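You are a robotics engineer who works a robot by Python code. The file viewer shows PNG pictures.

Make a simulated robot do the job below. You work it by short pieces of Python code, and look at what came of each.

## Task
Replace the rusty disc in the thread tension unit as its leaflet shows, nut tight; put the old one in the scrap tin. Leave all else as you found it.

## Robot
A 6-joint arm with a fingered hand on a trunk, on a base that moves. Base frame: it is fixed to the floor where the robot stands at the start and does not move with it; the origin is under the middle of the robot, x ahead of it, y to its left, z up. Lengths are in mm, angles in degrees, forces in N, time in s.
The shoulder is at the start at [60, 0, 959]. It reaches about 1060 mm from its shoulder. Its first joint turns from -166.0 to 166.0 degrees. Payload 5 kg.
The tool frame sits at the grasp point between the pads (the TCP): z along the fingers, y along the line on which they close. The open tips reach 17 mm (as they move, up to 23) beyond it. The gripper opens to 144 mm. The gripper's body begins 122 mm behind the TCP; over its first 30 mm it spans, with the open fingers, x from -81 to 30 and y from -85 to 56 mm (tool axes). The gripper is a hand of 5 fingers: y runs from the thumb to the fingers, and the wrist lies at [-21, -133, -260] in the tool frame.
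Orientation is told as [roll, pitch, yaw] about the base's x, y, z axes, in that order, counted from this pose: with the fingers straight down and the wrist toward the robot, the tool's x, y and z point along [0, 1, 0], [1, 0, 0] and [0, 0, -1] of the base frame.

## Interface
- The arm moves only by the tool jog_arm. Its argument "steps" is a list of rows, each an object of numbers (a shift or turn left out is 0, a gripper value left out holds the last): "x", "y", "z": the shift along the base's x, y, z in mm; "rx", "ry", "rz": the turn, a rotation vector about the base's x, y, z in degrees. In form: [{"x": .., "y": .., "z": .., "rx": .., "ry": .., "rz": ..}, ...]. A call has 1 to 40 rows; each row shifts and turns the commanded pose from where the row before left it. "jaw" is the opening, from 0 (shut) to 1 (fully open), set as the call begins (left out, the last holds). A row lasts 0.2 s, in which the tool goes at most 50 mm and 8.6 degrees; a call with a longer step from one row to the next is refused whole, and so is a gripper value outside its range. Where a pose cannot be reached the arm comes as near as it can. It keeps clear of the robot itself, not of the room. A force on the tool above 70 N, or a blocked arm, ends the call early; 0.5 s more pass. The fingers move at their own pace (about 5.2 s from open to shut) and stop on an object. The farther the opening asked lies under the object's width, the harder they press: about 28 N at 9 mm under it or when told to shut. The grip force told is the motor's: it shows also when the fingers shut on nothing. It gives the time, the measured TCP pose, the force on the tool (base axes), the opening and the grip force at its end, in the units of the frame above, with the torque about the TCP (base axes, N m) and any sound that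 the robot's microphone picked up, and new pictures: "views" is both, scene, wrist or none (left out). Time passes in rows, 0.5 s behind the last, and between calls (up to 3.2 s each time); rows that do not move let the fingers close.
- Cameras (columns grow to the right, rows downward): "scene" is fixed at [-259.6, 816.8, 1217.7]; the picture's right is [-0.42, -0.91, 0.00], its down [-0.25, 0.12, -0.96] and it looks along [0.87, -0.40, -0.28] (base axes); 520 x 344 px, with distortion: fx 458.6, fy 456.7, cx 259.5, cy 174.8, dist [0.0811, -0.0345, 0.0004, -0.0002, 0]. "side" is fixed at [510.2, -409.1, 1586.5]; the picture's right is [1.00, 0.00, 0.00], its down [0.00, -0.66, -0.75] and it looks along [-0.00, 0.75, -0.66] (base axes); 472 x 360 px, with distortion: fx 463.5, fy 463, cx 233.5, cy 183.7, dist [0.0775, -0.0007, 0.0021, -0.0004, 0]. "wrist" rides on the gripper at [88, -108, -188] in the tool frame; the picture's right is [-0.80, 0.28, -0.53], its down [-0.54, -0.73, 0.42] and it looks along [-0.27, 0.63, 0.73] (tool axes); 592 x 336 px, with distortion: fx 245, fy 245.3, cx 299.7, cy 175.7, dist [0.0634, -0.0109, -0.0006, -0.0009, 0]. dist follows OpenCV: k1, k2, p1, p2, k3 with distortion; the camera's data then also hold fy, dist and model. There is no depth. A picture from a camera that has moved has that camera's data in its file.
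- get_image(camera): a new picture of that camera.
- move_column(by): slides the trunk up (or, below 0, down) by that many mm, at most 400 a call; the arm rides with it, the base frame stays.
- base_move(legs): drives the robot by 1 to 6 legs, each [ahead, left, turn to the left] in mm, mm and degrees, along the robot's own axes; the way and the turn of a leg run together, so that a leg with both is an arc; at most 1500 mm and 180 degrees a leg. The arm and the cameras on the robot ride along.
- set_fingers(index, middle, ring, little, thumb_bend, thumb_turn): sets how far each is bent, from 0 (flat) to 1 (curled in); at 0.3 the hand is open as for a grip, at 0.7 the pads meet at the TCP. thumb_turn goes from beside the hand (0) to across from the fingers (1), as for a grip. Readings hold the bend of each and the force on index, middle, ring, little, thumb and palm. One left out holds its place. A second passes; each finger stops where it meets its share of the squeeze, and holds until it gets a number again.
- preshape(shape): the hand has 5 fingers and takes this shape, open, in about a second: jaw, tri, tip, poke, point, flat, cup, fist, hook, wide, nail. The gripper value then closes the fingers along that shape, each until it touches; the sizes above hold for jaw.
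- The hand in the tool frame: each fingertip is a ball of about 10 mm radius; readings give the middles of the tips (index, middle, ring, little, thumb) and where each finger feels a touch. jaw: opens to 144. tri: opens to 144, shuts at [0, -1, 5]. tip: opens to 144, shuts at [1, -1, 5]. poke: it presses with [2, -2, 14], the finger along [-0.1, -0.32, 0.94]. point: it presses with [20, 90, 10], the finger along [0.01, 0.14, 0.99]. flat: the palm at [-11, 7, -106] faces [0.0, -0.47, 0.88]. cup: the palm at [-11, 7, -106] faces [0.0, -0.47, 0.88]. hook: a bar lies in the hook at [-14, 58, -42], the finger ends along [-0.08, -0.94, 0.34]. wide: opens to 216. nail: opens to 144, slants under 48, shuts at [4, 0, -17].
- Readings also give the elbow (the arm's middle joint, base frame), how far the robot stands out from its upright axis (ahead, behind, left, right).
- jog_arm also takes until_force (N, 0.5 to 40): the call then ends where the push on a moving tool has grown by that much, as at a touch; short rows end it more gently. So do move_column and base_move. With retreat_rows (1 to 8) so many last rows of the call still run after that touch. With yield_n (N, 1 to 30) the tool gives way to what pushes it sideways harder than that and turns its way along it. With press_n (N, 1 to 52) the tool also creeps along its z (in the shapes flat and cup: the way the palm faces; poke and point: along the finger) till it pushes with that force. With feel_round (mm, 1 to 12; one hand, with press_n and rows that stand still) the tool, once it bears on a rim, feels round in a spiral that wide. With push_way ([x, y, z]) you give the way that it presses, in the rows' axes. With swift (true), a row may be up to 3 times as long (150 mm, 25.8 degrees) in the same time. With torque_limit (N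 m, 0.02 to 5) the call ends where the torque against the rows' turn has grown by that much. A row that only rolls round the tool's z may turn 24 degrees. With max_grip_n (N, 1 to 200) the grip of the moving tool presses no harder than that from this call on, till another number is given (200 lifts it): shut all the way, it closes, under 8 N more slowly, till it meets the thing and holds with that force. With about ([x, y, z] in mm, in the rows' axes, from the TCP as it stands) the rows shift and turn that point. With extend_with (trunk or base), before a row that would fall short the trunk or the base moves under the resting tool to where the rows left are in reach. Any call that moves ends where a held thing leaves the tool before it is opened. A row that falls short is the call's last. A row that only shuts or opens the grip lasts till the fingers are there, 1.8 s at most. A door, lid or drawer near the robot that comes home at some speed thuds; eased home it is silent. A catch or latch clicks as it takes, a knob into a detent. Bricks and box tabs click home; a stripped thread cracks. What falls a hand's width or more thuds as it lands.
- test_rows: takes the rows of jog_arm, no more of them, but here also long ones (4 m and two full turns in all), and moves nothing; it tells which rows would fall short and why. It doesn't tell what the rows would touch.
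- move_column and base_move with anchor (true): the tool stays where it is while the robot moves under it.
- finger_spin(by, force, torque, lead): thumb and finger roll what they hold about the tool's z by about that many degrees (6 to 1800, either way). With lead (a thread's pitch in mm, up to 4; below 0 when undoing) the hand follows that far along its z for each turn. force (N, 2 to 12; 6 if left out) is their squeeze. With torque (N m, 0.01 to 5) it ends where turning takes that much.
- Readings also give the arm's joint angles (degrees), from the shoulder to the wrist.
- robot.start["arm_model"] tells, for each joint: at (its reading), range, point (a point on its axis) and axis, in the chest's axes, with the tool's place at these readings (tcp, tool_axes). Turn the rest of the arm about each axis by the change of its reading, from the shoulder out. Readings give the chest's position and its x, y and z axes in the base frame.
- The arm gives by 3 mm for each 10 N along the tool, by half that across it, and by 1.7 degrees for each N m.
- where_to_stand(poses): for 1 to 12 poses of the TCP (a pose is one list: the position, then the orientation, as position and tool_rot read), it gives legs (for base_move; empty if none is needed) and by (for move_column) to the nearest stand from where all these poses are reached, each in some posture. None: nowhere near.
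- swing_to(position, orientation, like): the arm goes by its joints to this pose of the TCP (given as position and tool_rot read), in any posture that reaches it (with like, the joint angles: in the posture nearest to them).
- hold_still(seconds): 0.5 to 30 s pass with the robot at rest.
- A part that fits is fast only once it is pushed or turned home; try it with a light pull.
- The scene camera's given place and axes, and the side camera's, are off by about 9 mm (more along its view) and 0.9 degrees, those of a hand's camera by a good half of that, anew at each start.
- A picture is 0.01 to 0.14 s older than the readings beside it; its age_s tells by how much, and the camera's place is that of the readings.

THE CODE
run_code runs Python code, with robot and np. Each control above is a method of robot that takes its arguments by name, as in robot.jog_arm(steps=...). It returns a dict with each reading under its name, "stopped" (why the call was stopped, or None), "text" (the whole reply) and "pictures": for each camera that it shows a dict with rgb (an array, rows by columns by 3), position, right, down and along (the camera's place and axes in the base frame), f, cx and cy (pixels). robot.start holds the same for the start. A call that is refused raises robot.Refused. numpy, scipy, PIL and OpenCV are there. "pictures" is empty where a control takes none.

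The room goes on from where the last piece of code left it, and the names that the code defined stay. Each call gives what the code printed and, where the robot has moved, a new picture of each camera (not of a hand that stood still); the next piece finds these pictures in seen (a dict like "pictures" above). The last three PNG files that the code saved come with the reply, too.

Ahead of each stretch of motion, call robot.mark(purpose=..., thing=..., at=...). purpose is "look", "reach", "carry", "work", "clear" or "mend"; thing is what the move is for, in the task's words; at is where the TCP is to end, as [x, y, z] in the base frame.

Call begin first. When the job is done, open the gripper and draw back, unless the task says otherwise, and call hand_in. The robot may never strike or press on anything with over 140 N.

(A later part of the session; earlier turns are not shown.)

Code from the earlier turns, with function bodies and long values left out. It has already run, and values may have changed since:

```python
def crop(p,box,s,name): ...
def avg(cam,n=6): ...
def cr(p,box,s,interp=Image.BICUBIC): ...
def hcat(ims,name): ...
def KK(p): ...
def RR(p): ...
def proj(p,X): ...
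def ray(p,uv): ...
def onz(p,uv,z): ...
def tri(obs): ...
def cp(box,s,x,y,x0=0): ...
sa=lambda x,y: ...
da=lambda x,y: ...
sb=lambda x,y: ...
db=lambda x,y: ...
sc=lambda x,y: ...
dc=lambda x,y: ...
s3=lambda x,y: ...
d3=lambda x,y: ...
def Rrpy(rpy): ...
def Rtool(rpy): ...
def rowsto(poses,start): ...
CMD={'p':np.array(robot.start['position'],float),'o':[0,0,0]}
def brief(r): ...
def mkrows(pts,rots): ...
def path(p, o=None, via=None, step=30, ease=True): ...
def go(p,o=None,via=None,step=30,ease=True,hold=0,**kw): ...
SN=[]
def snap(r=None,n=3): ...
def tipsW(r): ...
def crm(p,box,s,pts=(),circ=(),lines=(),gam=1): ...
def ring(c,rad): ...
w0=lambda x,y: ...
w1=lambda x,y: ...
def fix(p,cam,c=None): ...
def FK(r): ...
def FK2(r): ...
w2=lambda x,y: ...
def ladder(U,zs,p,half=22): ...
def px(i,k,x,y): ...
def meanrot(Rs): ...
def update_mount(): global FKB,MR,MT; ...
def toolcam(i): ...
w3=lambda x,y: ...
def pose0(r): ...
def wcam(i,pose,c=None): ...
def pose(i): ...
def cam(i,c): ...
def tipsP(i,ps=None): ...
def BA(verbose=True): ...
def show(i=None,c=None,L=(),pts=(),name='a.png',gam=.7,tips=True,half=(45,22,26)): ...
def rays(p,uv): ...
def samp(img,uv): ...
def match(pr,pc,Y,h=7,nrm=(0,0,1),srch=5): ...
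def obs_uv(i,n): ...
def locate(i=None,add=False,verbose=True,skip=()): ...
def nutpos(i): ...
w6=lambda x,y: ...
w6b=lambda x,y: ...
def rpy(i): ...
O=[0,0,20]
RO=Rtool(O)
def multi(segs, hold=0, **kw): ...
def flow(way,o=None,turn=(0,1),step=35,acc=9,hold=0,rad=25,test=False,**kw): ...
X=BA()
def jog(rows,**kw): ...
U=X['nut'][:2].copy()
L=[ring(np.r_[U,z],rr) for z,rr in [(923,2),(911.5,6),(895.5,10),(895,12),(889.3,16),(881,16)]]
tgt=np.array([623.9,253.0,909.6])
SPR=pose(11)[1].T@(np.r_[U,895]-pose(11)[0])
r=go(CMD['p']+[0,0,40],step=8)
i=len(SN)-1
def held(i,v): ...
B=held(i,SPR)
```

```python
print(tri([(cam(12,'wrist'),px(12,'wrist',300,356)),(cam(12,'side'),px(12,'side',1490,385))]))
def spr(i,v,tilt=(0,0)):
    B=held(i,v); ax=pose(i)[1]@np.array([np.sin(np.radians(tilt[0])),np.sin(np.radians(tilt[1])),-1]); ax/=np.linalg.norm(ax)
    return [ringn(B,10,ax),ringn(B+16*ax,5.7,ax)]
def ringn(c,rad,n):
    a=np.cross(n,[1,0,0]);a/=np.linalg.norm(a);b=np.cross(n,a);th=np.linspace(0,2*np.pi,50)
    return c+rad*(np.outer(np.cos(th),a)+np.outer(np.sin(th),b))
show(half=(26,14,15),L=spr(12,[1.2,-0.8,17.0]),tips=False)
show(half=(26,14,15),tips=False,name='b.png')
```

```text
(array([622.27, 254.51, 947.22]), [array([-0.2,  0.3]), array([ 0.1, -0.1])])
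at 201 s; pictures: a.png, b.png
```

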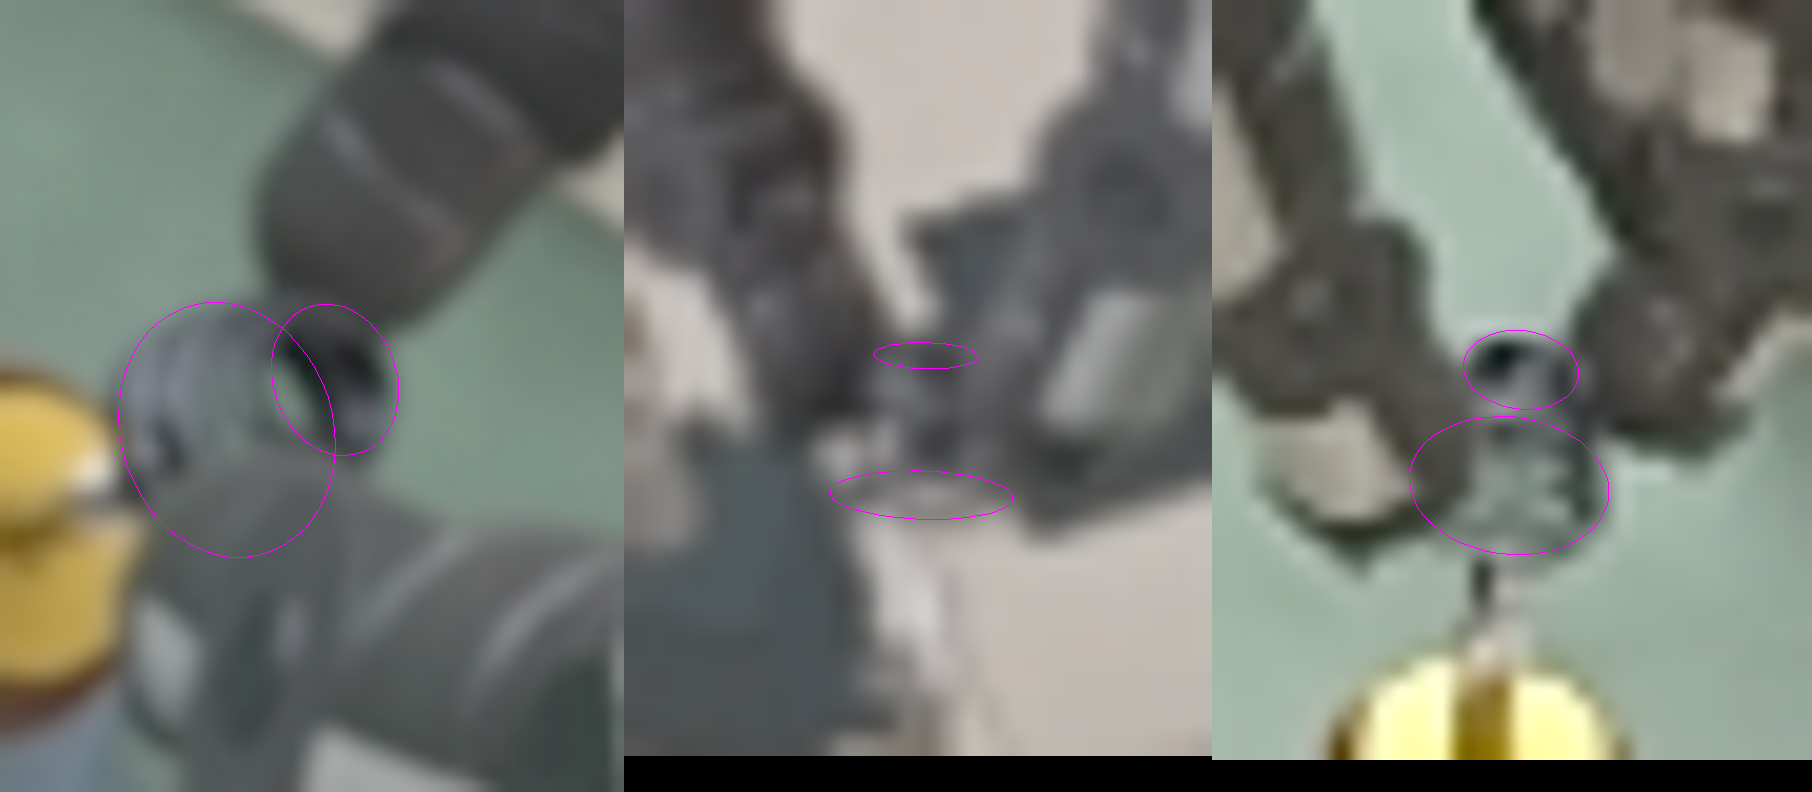

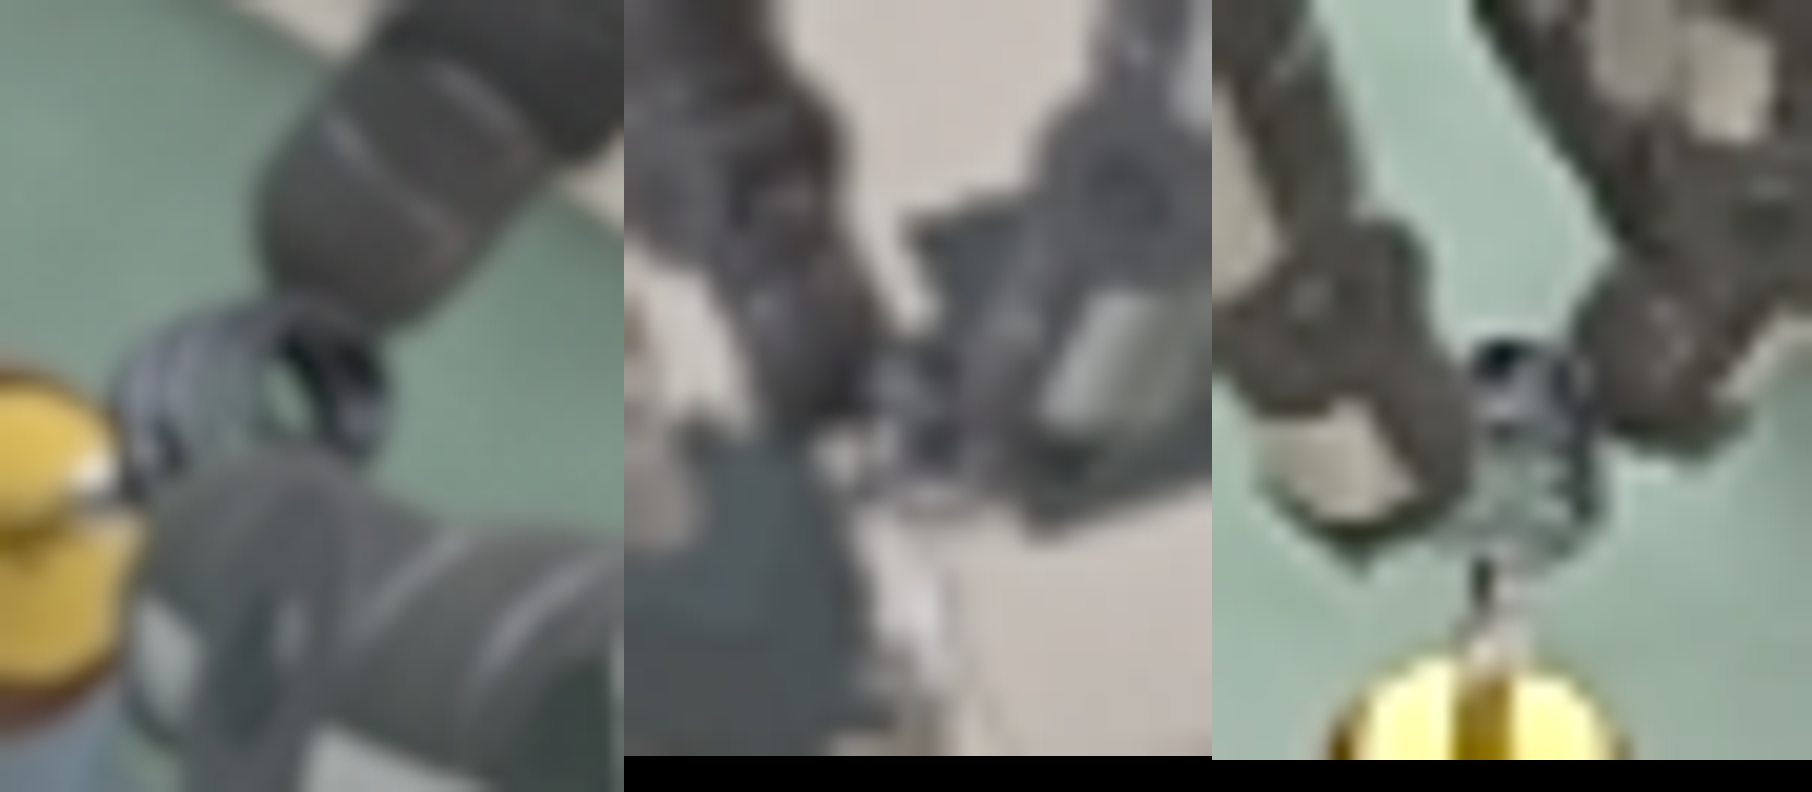

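```python
SPR=np.array([1.0,-0.9,17.7])
hov=np.r_[X['p4'][:2],857]-RO@SPR
c=CMD['p']
r=flow([hov+[8,-6,62],hov],O,acc=6,step=30,hold=1,rad=45)
d=snap(r); i=len(SN)-1; locate(skip=('p4','p5'))
print(held(i,SPR)-X['p4'])
PL=lambda k:[ring(np.r_[X[k][:2],829.6],6),ring(np.r_[X[k][:2],837.8],6)]
show(c=held(i,SPR),half=(33,18,18),L=spr(i,SPR)+PL('p4'),tips=False)
```

```text
13 rows; every row is in reach
t 203.9 pos [455.4, 389.1, 874.2] rot [-0.2, 0.0, 20.1] F [0.4, -0.1, 0.1] T [0.01, -0.02, -0.01] w 18.1 gf 5.4 stop None
  tips [2.7, 15.6, 5.0] [-1.8, -17.3, 2.9] ff [2.4, 0.1, 0.0, 0.0, 2.3, 0.0]
   touch [[-1.0, 7.0, 5.4], None, None, None, [-0.7, -8.3, 5.0]]
   joints allow a turn about the tool's z of [200.0, -10.0]
snap 13
loc 13 [456.01 389.93 874.34] rpy [-0.11  0.04 20.16] corr [0.86 0.09 1.04 0.1  0.   0.07] {'p1': [0.5, -0.0], 'bNR': [0.6, 0.4], 'bFL': [-1.0, -0.7], 'yel': [-0.2, -0.3]} mid [455.06 390.05 870.39]
[ 0.66 -0.92  8.29]
at 204 s; pictures: scene, wrist, side, a.png
```

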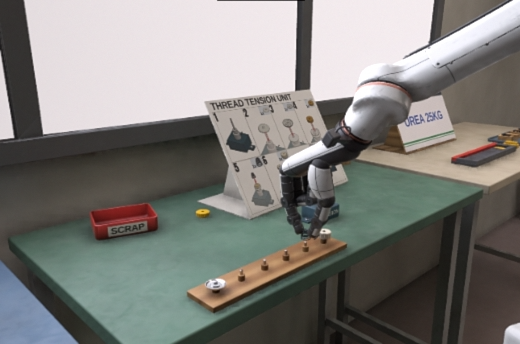

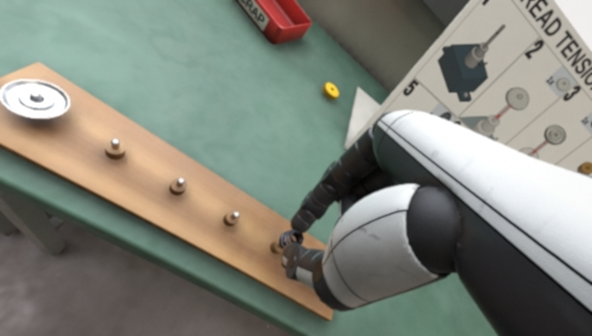

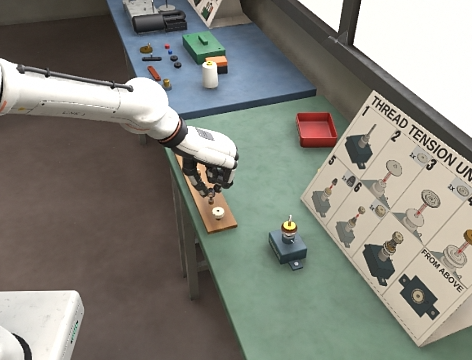

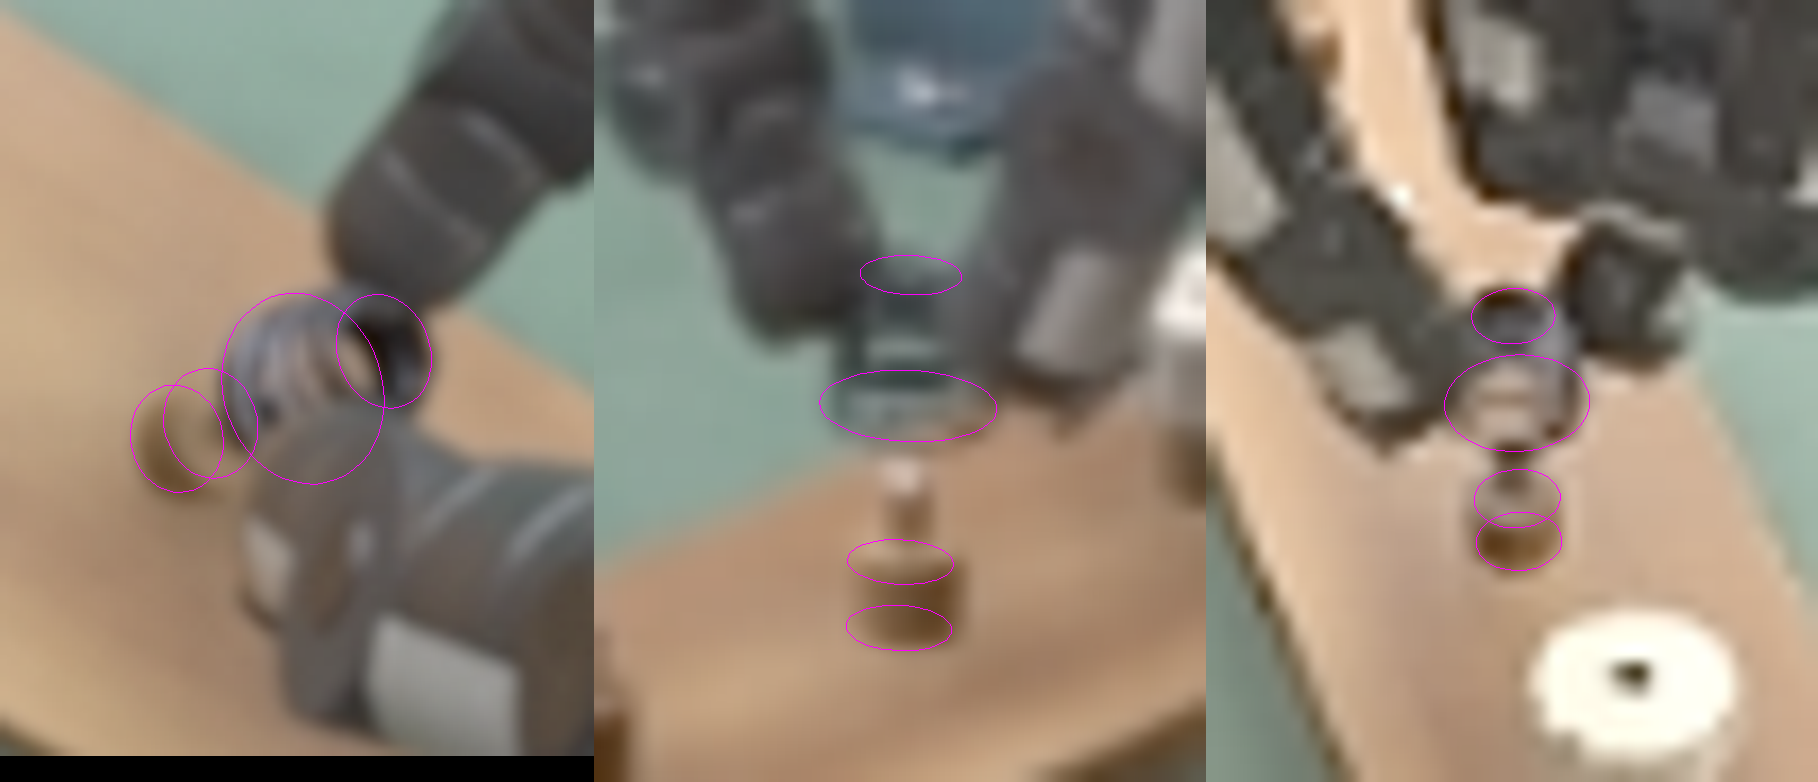

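```python
robot.mark(purpose='carry',thing='spring, onto a free peg',at=[455.4,390.3,855])
r=jog([(-.4,.2,-2.5),(-.3,.2,-2.5)]+[(0,0,-2)]*6+[(0,0,-1)]*10,until_force=1.5)
d=snap(r); i=len(SN)-1; locate(skip=('p4','p5'))
print(held(i,SPR))
show(c=held(i,SPR),half=(33,18,18),L=spr(i,SPR)+PL('p4'),tips=False)
show(c=held(i,SPR),half=(33,18,18),tips=False,name='b.png')
```

```text
t 206.4 pos [453.5, 391.4, 859.6] rot [-0.2, 0.0, 20.1] F [0.9, -0.2, 0.1] T [0.05, -0.01, 0.01] w 18.3 gf 4.7 stop stopped in row 10: the force on the tool changed by as much as was asked; the commanded pose now lies on the row's line, as far along as the tool got
  tips [2.7, 15.6, 5.0] [-1.8, -17.3, 2.9] ff [3.0, 0.0, 0.0, 0.0, 2.6, 0.0]
   touch [[-0.1, 6.9, 6.0], None, None, None, [0.5, -8.1, 5.2]]
   joints allow a turn about the tool's z of [200.0, -10.0]
   stopped in row 10 the force on the tool changed by as much as was asked; the commanded pose now lies on the row's line, as far along as the tool got
snap 14
loc 14 [455.15 390.02 858.73] rpy [-0.12  0.03 20.15] corr [ 1.3  -0.85  0.25  0.05  0.01  0.07] {'p1': [0.4, 0.2], 'p2': [0.2, -0.1], 'bNR': [0.1, -0.1], 'bFL': [-1.3, -0.6], 'yel': [-0.1, -0.1]} mid [454.2  390.14 854.78]
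[453.97 390.61 841.02]
at 206 s; pictures: scene, wrist, side, a.png, b.png
```

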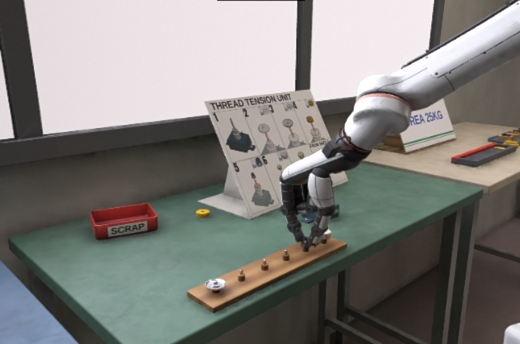

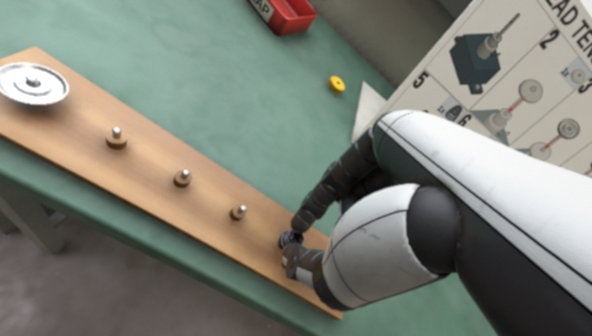

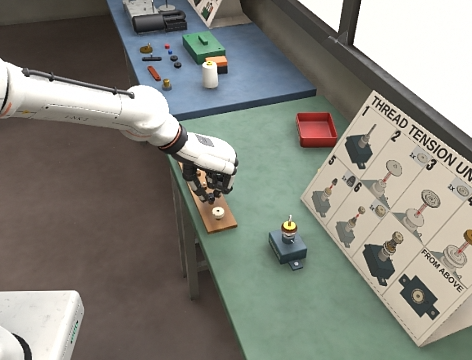

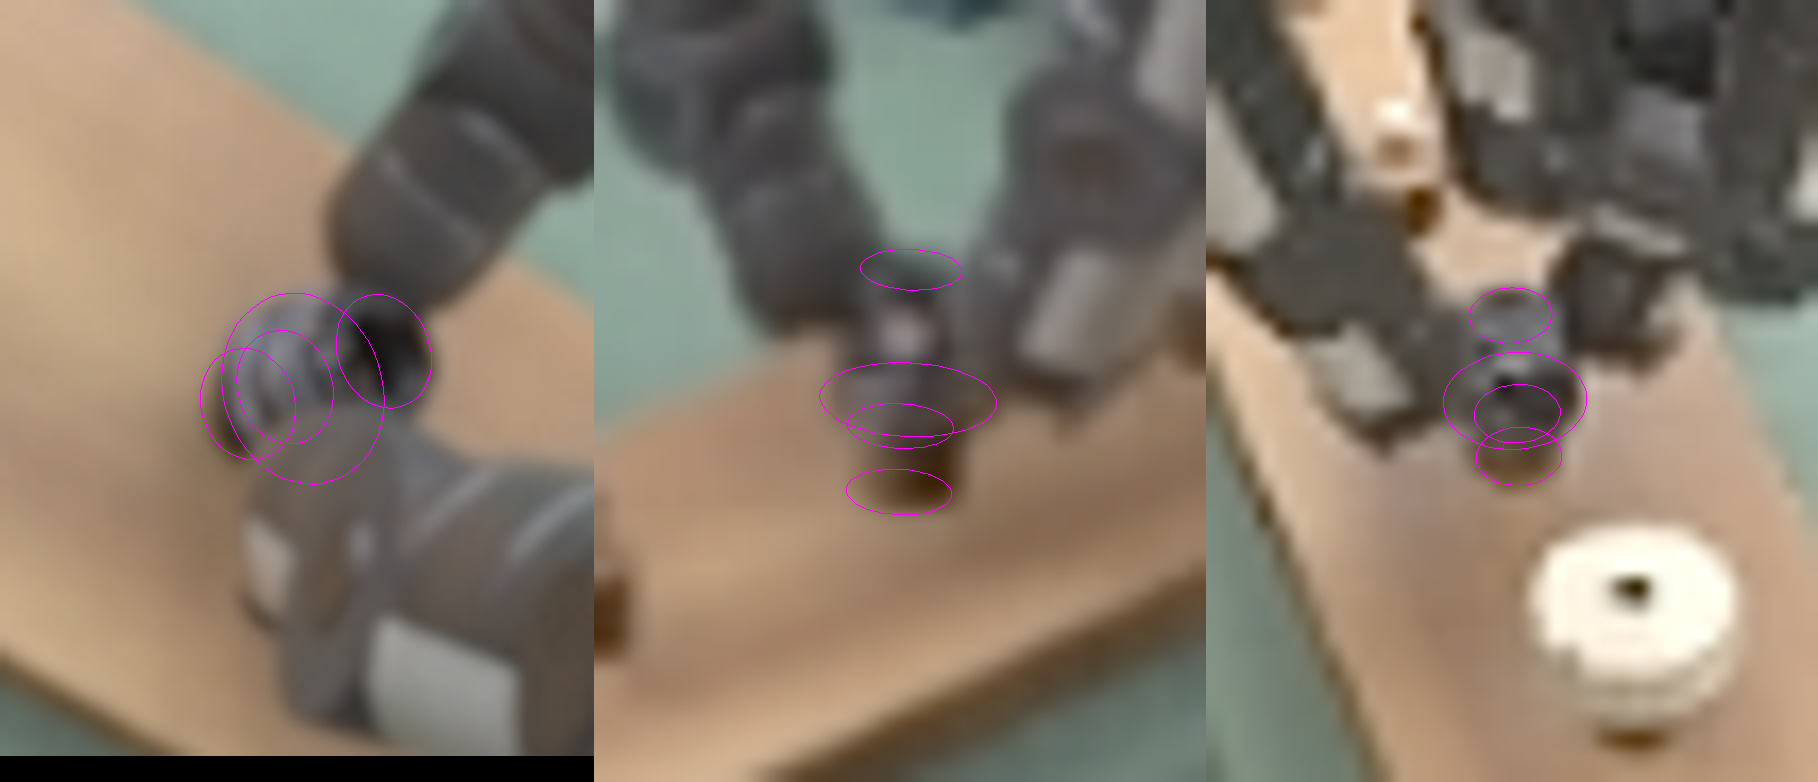

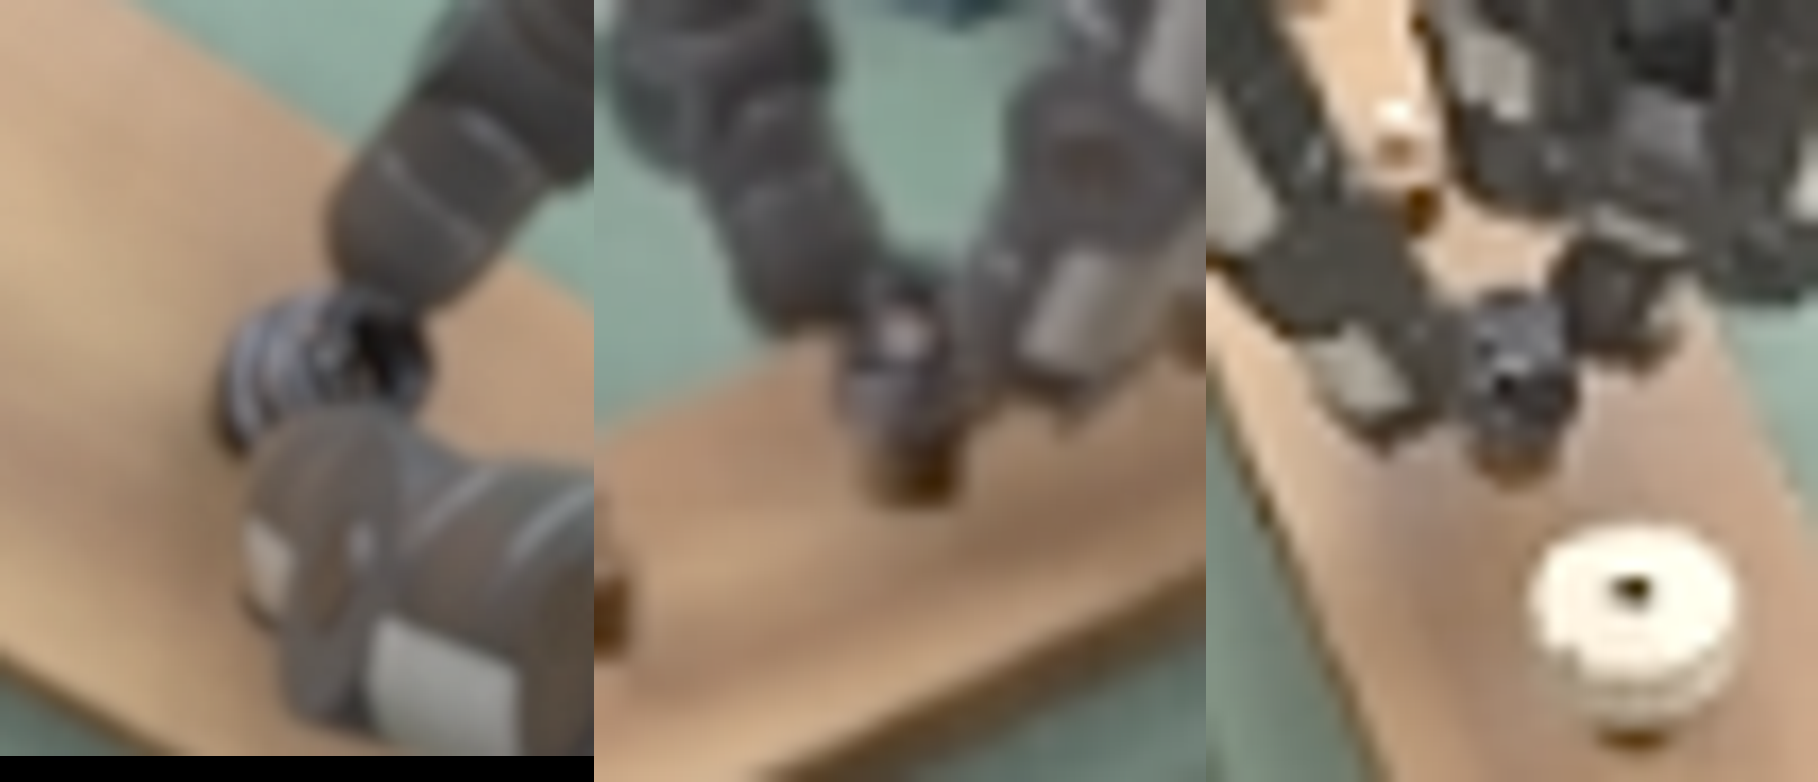

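```python
r=jog([(0,0,-1)]*4+[(0,0,0)]*2,until_force=2.5)
d=snap(r); i=len(SN)-1; locate(skip=('p4','p5'))
print(held(i,SPR))
show(c=held(i,SPR),half=(33,18,18),L=spr(i,SPR)+PL('p4'),tips=False)
```

```text
t 207.7 pos [453.1, 391.6, 859.4] rot [-0.2, -0.1, 20.1] F [1.1, -0.6, 1.5] T [0.02, -0.01, 0.01] w 18.3 gf 5.0 stop stopped in row 4: the force on the tool changed by as much as was asked; the commanded pose now lies on the row's line, as far along as the tool got
  tips [2.7, 15.6, 5.0] [-1.8, -17.3, 2.9] ff [3.3, 0.0, 0.0, 0.1, 2.7, 0.0]
   touch [[1.8, 7.7, 7.3], None, None, None, [-0.6, -7.6, 4.4]]
   joints allow a turn about the tool's z of [200.0, -10.0]
   stopped in row 4 the force on the tool changed by as much as was asked; the commanded pose now lies on the row's line, as far along as the tool got
snap 15
loc 15 [454.64 390.25 858.59] rpy [-0.14 -0.02 20.14] corr [ 1.08 -1.06  0.08  0.03  0.05  0.03] {'p1': [0.6, 0.2], 'bNR': [0.4, -0.1], 'bFL': [-1.1, -0.7], 'yel': [-0.2, 0.0]} mid [453.69 390.37 854.64]
[453.47 390.84 840.89]
at 208 s; pictures: scene, wrist, side, a.png
```

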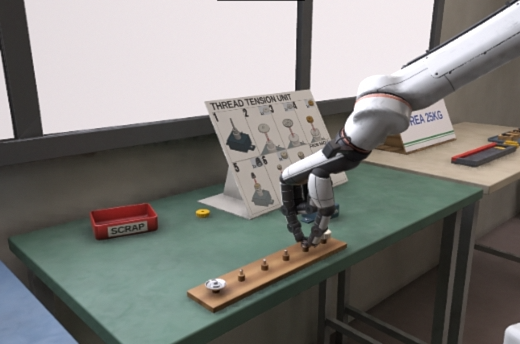

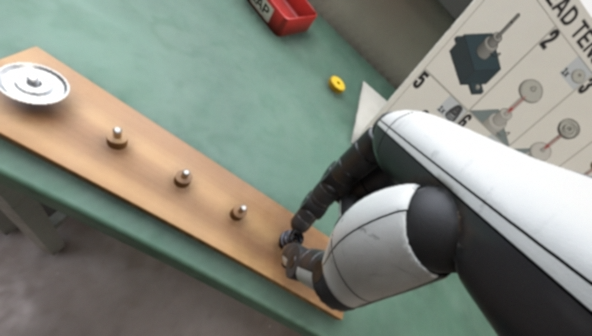

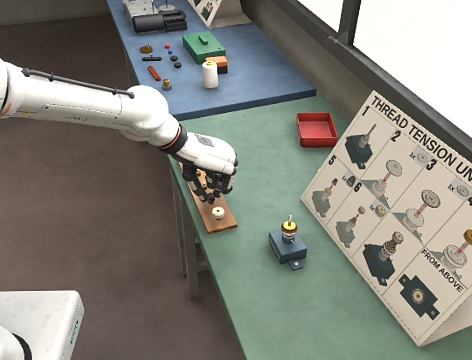

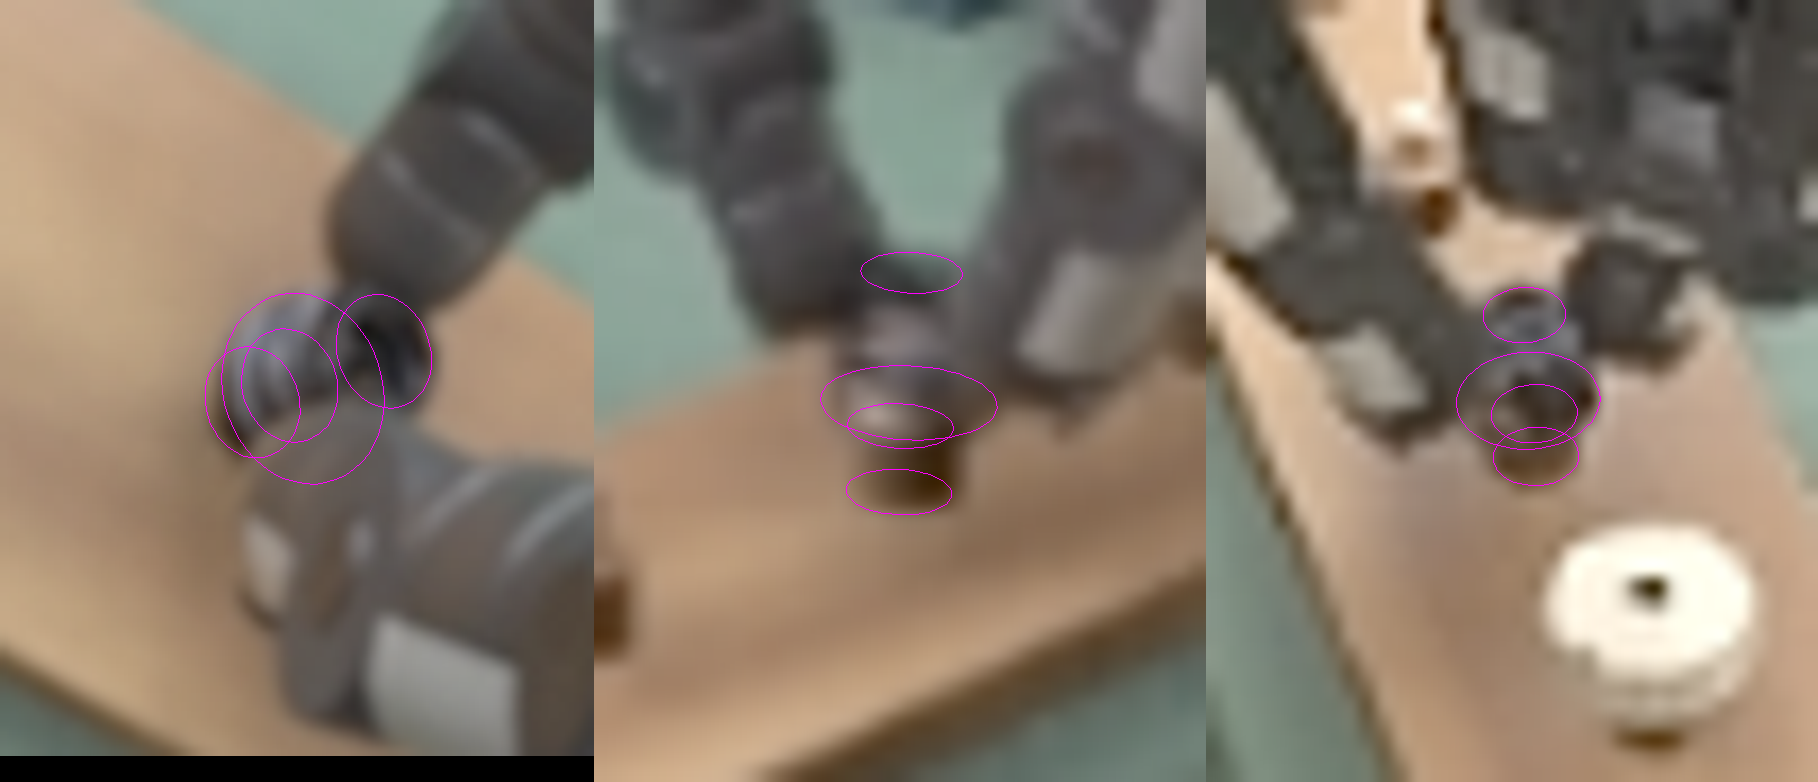

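```python
SPRPOSE=pose(15)[0].copy()
robot.mark(purpose='clear',thing='spring on its peg',at=(SPRPOSE+[0,0,25]).tolist())
r=jog([(0,0,0)],jaw=0.2)
hov=np.r_[U,922]-RO@np.array([0.6,-1.0,0])
robot.mark(purpose='reach',thing='brass washer',at=[float(hov[0]),float(hov[1]),901])
c=CMD['p']=SPRPOSE.copy()
r=flow([c+[0,0,50],hov+[-8,6,55],hov],O,acc=8,hold=1,rad=40,jaw=0.25)
d=snap(r); i=len(SN)-1; locate(skip=('p4','p5'))
L=[ring(np.r_[U,z],rr) for z,rr in [(895,12),(889.3,16),(881,16)]]
show(c=np.r_[U,895],tips=False,half=(27,15,15),L=L)
show(c=np.r_[U,895],tips=False,half=(27,15,15),name='b.png')
hcat([crm(cam(i,'scene'),(293,228,320,258),22,gam=.7,lines=ladder(X['p4'][:2],range(830,875,5),cam(0,'scene'),15)),crm(cam(i,'side'),(198,185,224,212),22,gam=.8,lines=ladder(X['p4'][:2],range(830,875,5),cam(0,'side'),15))],'c.png')
```

```text
t 209.2 pos [453.6, 390.0, 860.8] rot [-0.2, 0.0, 20.1] F [-0.4, 0.3, 0.6] T [0.0, -0.03, -0.01] w 28.5 gf 0.1 stop None
  tips [-0.1, 23.8, 6.0] [0.4, -24.7, 4.0] ff [0.0, 0.0, 0.0, 0.1, 0.0, 0.0]
   mean force [0.36, 0.25, 0.34]
   joints allow a turn about the tool's z of [200.0, -10.0]
13 rows; every row is in reach
t 212.2 pos [623.7, 253.7, 922.1] rot [-0.2, 0.0, 20.1] F [-0.7, -0.1, 0.4] T [0.01, 0.01, -0.02] w 36.5 gf 0.0 stop None
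  tips [0.8, 28.5, 5.8] [-1.6, -28.3, 3.7] ff [0.0, 0.0, 0.0, 0.1, 0.0, 0.1]
   joints allow a turn about the tool's z of [130.0, 0.0]
snap 16
loc 16 [624.39 253.96 921.39] rpy [-0.15  0.07 20.09] corr [ 0.87 -0.06  0.57  0.03 -0.05 -0.03] {'bFR': [-0.0, -0.1], 'yel': [-0.1, -0.0], 'leafBL': [0.1, -0.1], 'scr': [0.1, 0.3]} mid [624.62 253.61 916.64]
at 212 s; pictures: scene, wrist, side, a.png, b.png, c.png
```

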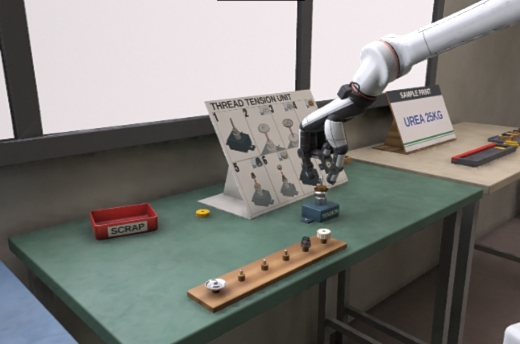

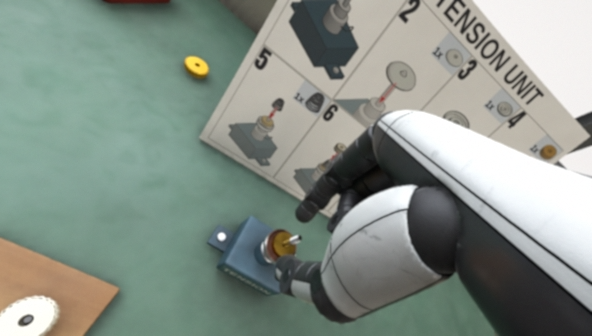

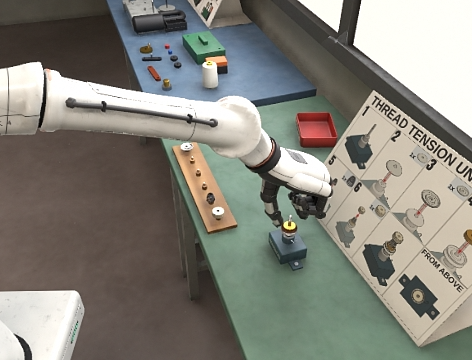

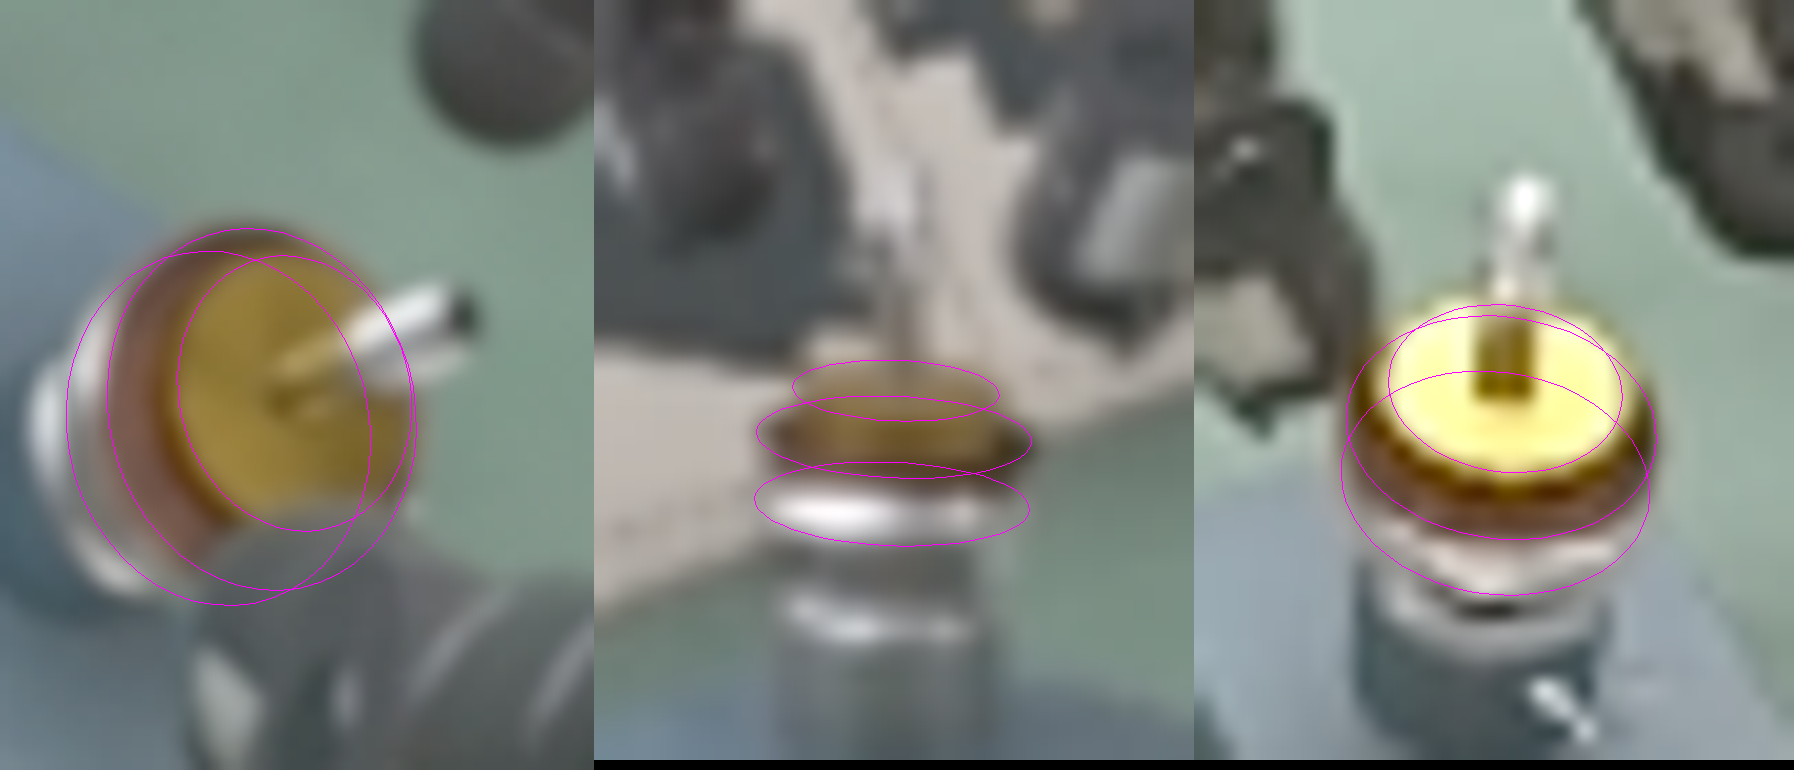

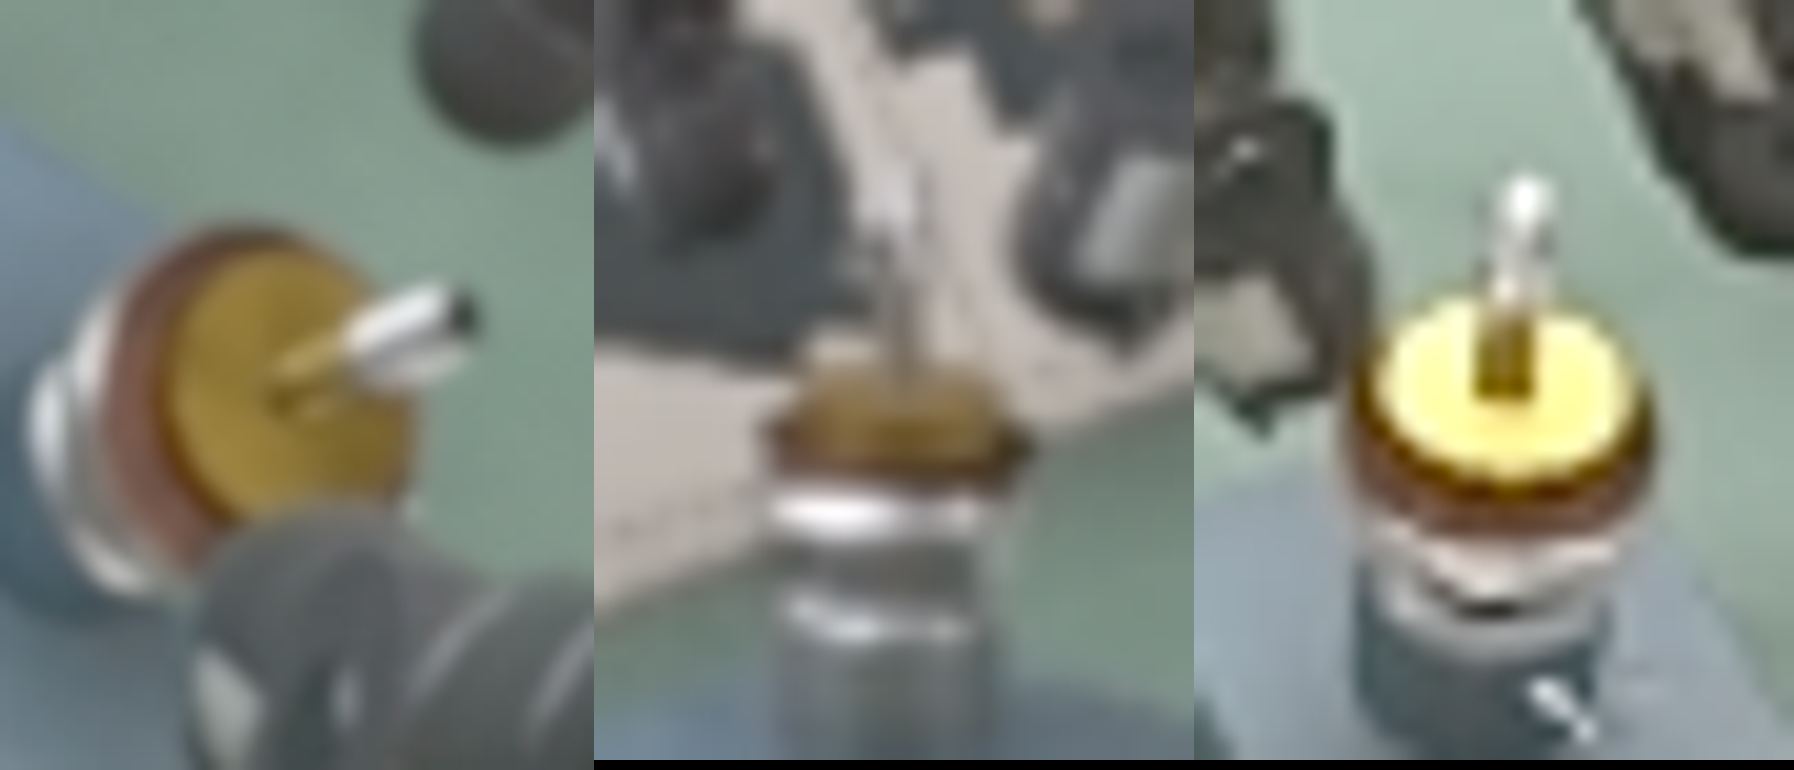

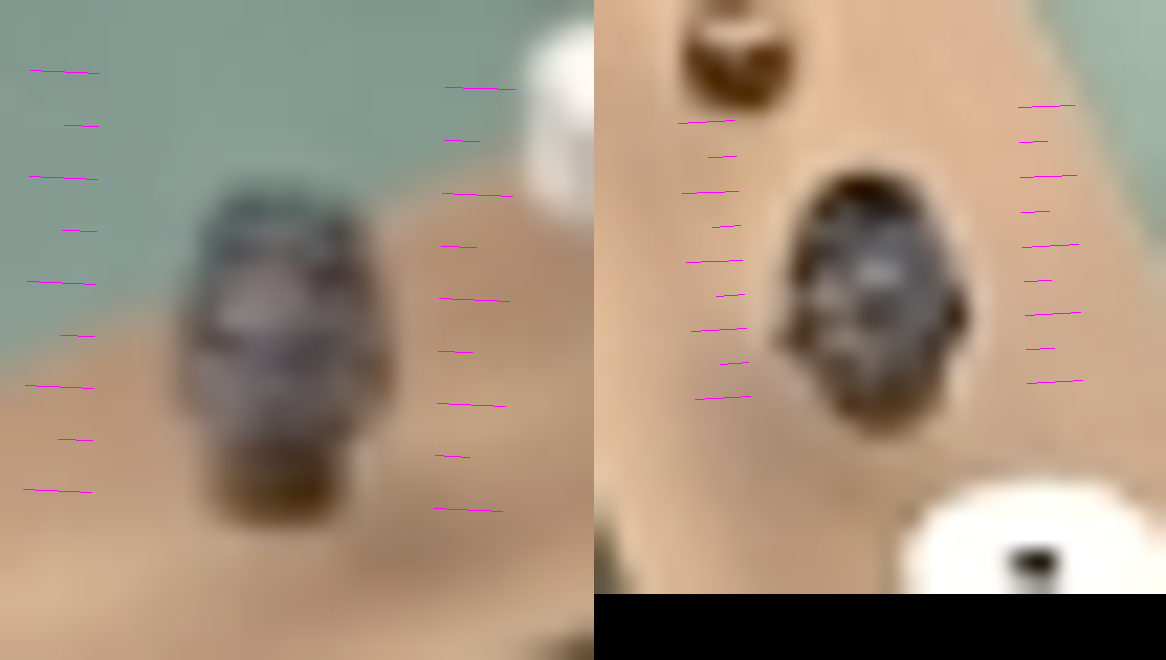

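```python
tgt=np.array([623.6,253.3,900.5])
robot.mark(purpose='reach',thing='brass washer',at=tgt.tolist())
r=go(tgt,step=7,jaw=0.22,hold=1)
d=snap(r); i=len(SN)-1; locate(skip=('p4','p5'))
L=[ring(np.r_[U,z],rr) for z,rr in [(894.7,12.7),(888.8,16)]]
show(c=np.r_[U,895],half=(42,20,22),L=L)
print('stud in tool',pose(i)[1].T@(np.r_[U,894.7]-pose(i)[0]))
```

```text
t 213.6 pos [624.2, 252.5, 900.6] rot [-0.2, 0.0, 20.1] F [0.3, 0.0, 0.0] T [-0.02, 0.0, -0.01] w 31.2 gf 0.1 stop None
  tips [0.2, 26.5, 6.1] [0.6, -27.2, 3.8] ff [0.0, 0.0, 0.1, 0.0, 0.1, 0.1]
   joints allow a turn about the tool's z of [130.0, 0.0]
snap 17
loc 17 [623.63 252.75 899.72] rpy [-0.13  0.01 20.05] corr [ 0.28 -0.01  0.54  0.07 -0.04 -0.06] {'bFR': [-0.1, -0.2], 'yel': [-0.1, -0.2], 'leafBL': [0.2, 0.2], 'scr': [0.2, 0.2]} mid [623.16 252.99 894.77]
stud in tool [ 0.61 -0.76  5.02]
at 214 s; pictures: scene, wrist, side, a.png
```

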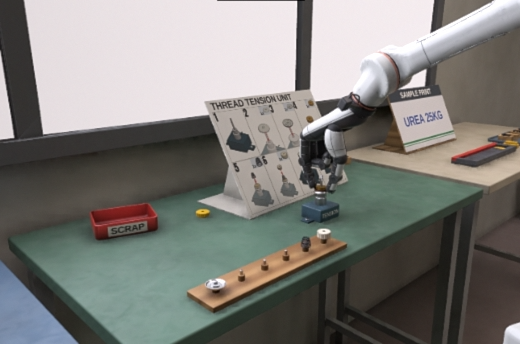

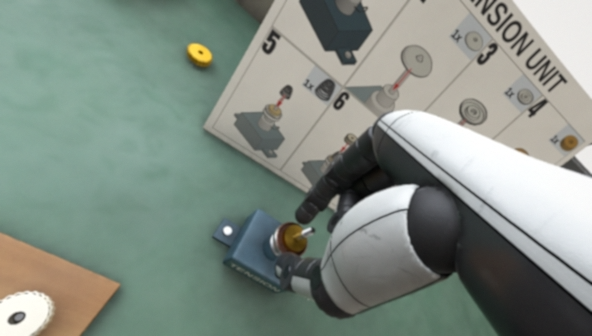

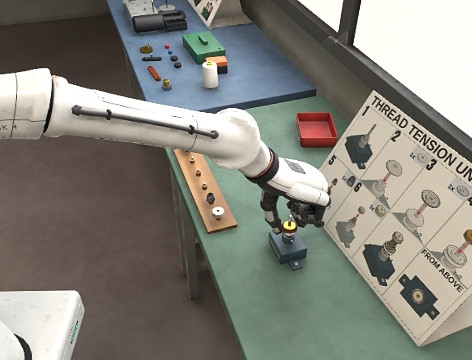

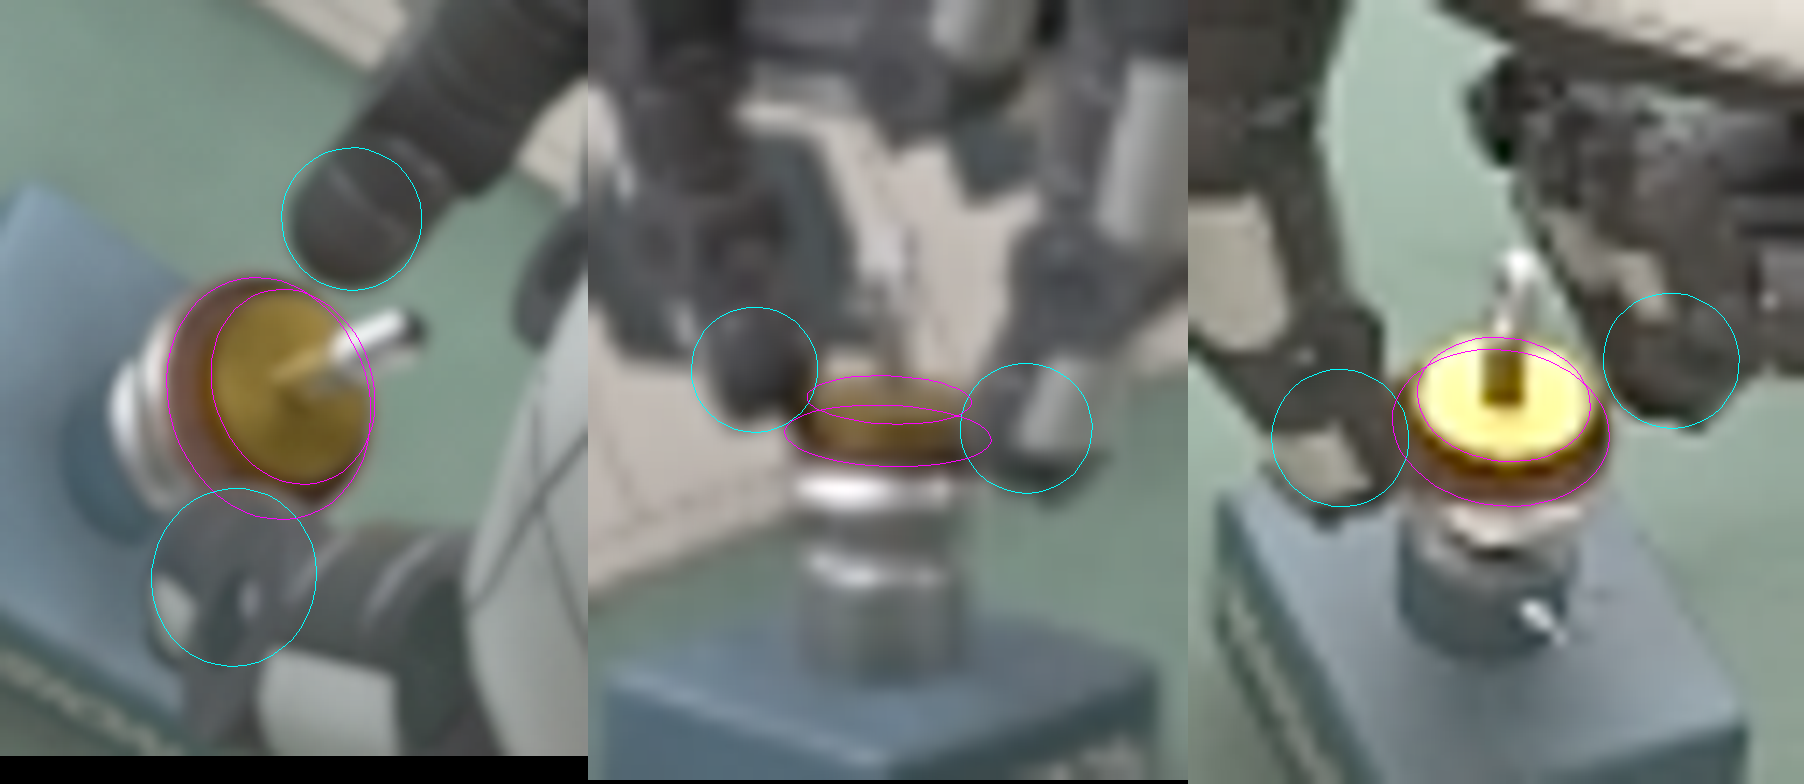

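```python
r=jog([(0,0,0)],jaw=0,max_grip_n=6)
d=snap(r); i=len(SN)-1; locate(skip=('p4','p5'))
show(c=np.r_[U,895],half=(36,18,20),L=L)
print('stud in tool',pose(i)[1].T@(np.r_[U,894.7]-pose(i)[0]))
```

```text
t 214.7 pos [621.6, 252.3, 902.2] rot [-0.2, -0.1, 20.1] F [0.3, -0.1, 2.3] T [0.02, -0.04, 0.01] w 23.8 gf 4.9 stop None
  tips [0.8, 21.3, 4.8] [-0.1, -21.1, 3.9] ff [4.6, 0.0, 0.0, 0.0, 4.0, 0.0]
   mean force [0.01, 0.01, 1.25]
   touch [[0.1, 15.2, 8.6], None, None, None, [0.2, -13.0, 8.1]]
   joints allow a turn about the tool's z of [130.0, 0.0]
snap 18
loc 18 [623.36 252.78 900.95] rpy [-0.21 -0.07 20.03] corr [ 0.89  0.13  0.02  0.01 -0.03 -0.09] {'bFR': [-0.0, -0.2], 'yel': [-0.1, -0.1], 'leafBL': [0.1, 0.2], 'scr': [0.1, 0.1]} mid [623.34 253.13 896.6 ]
stud in tool [ 0.51 -0.52  6.25]
at 215 s; pictures: scene, wrist, side, a.png
```

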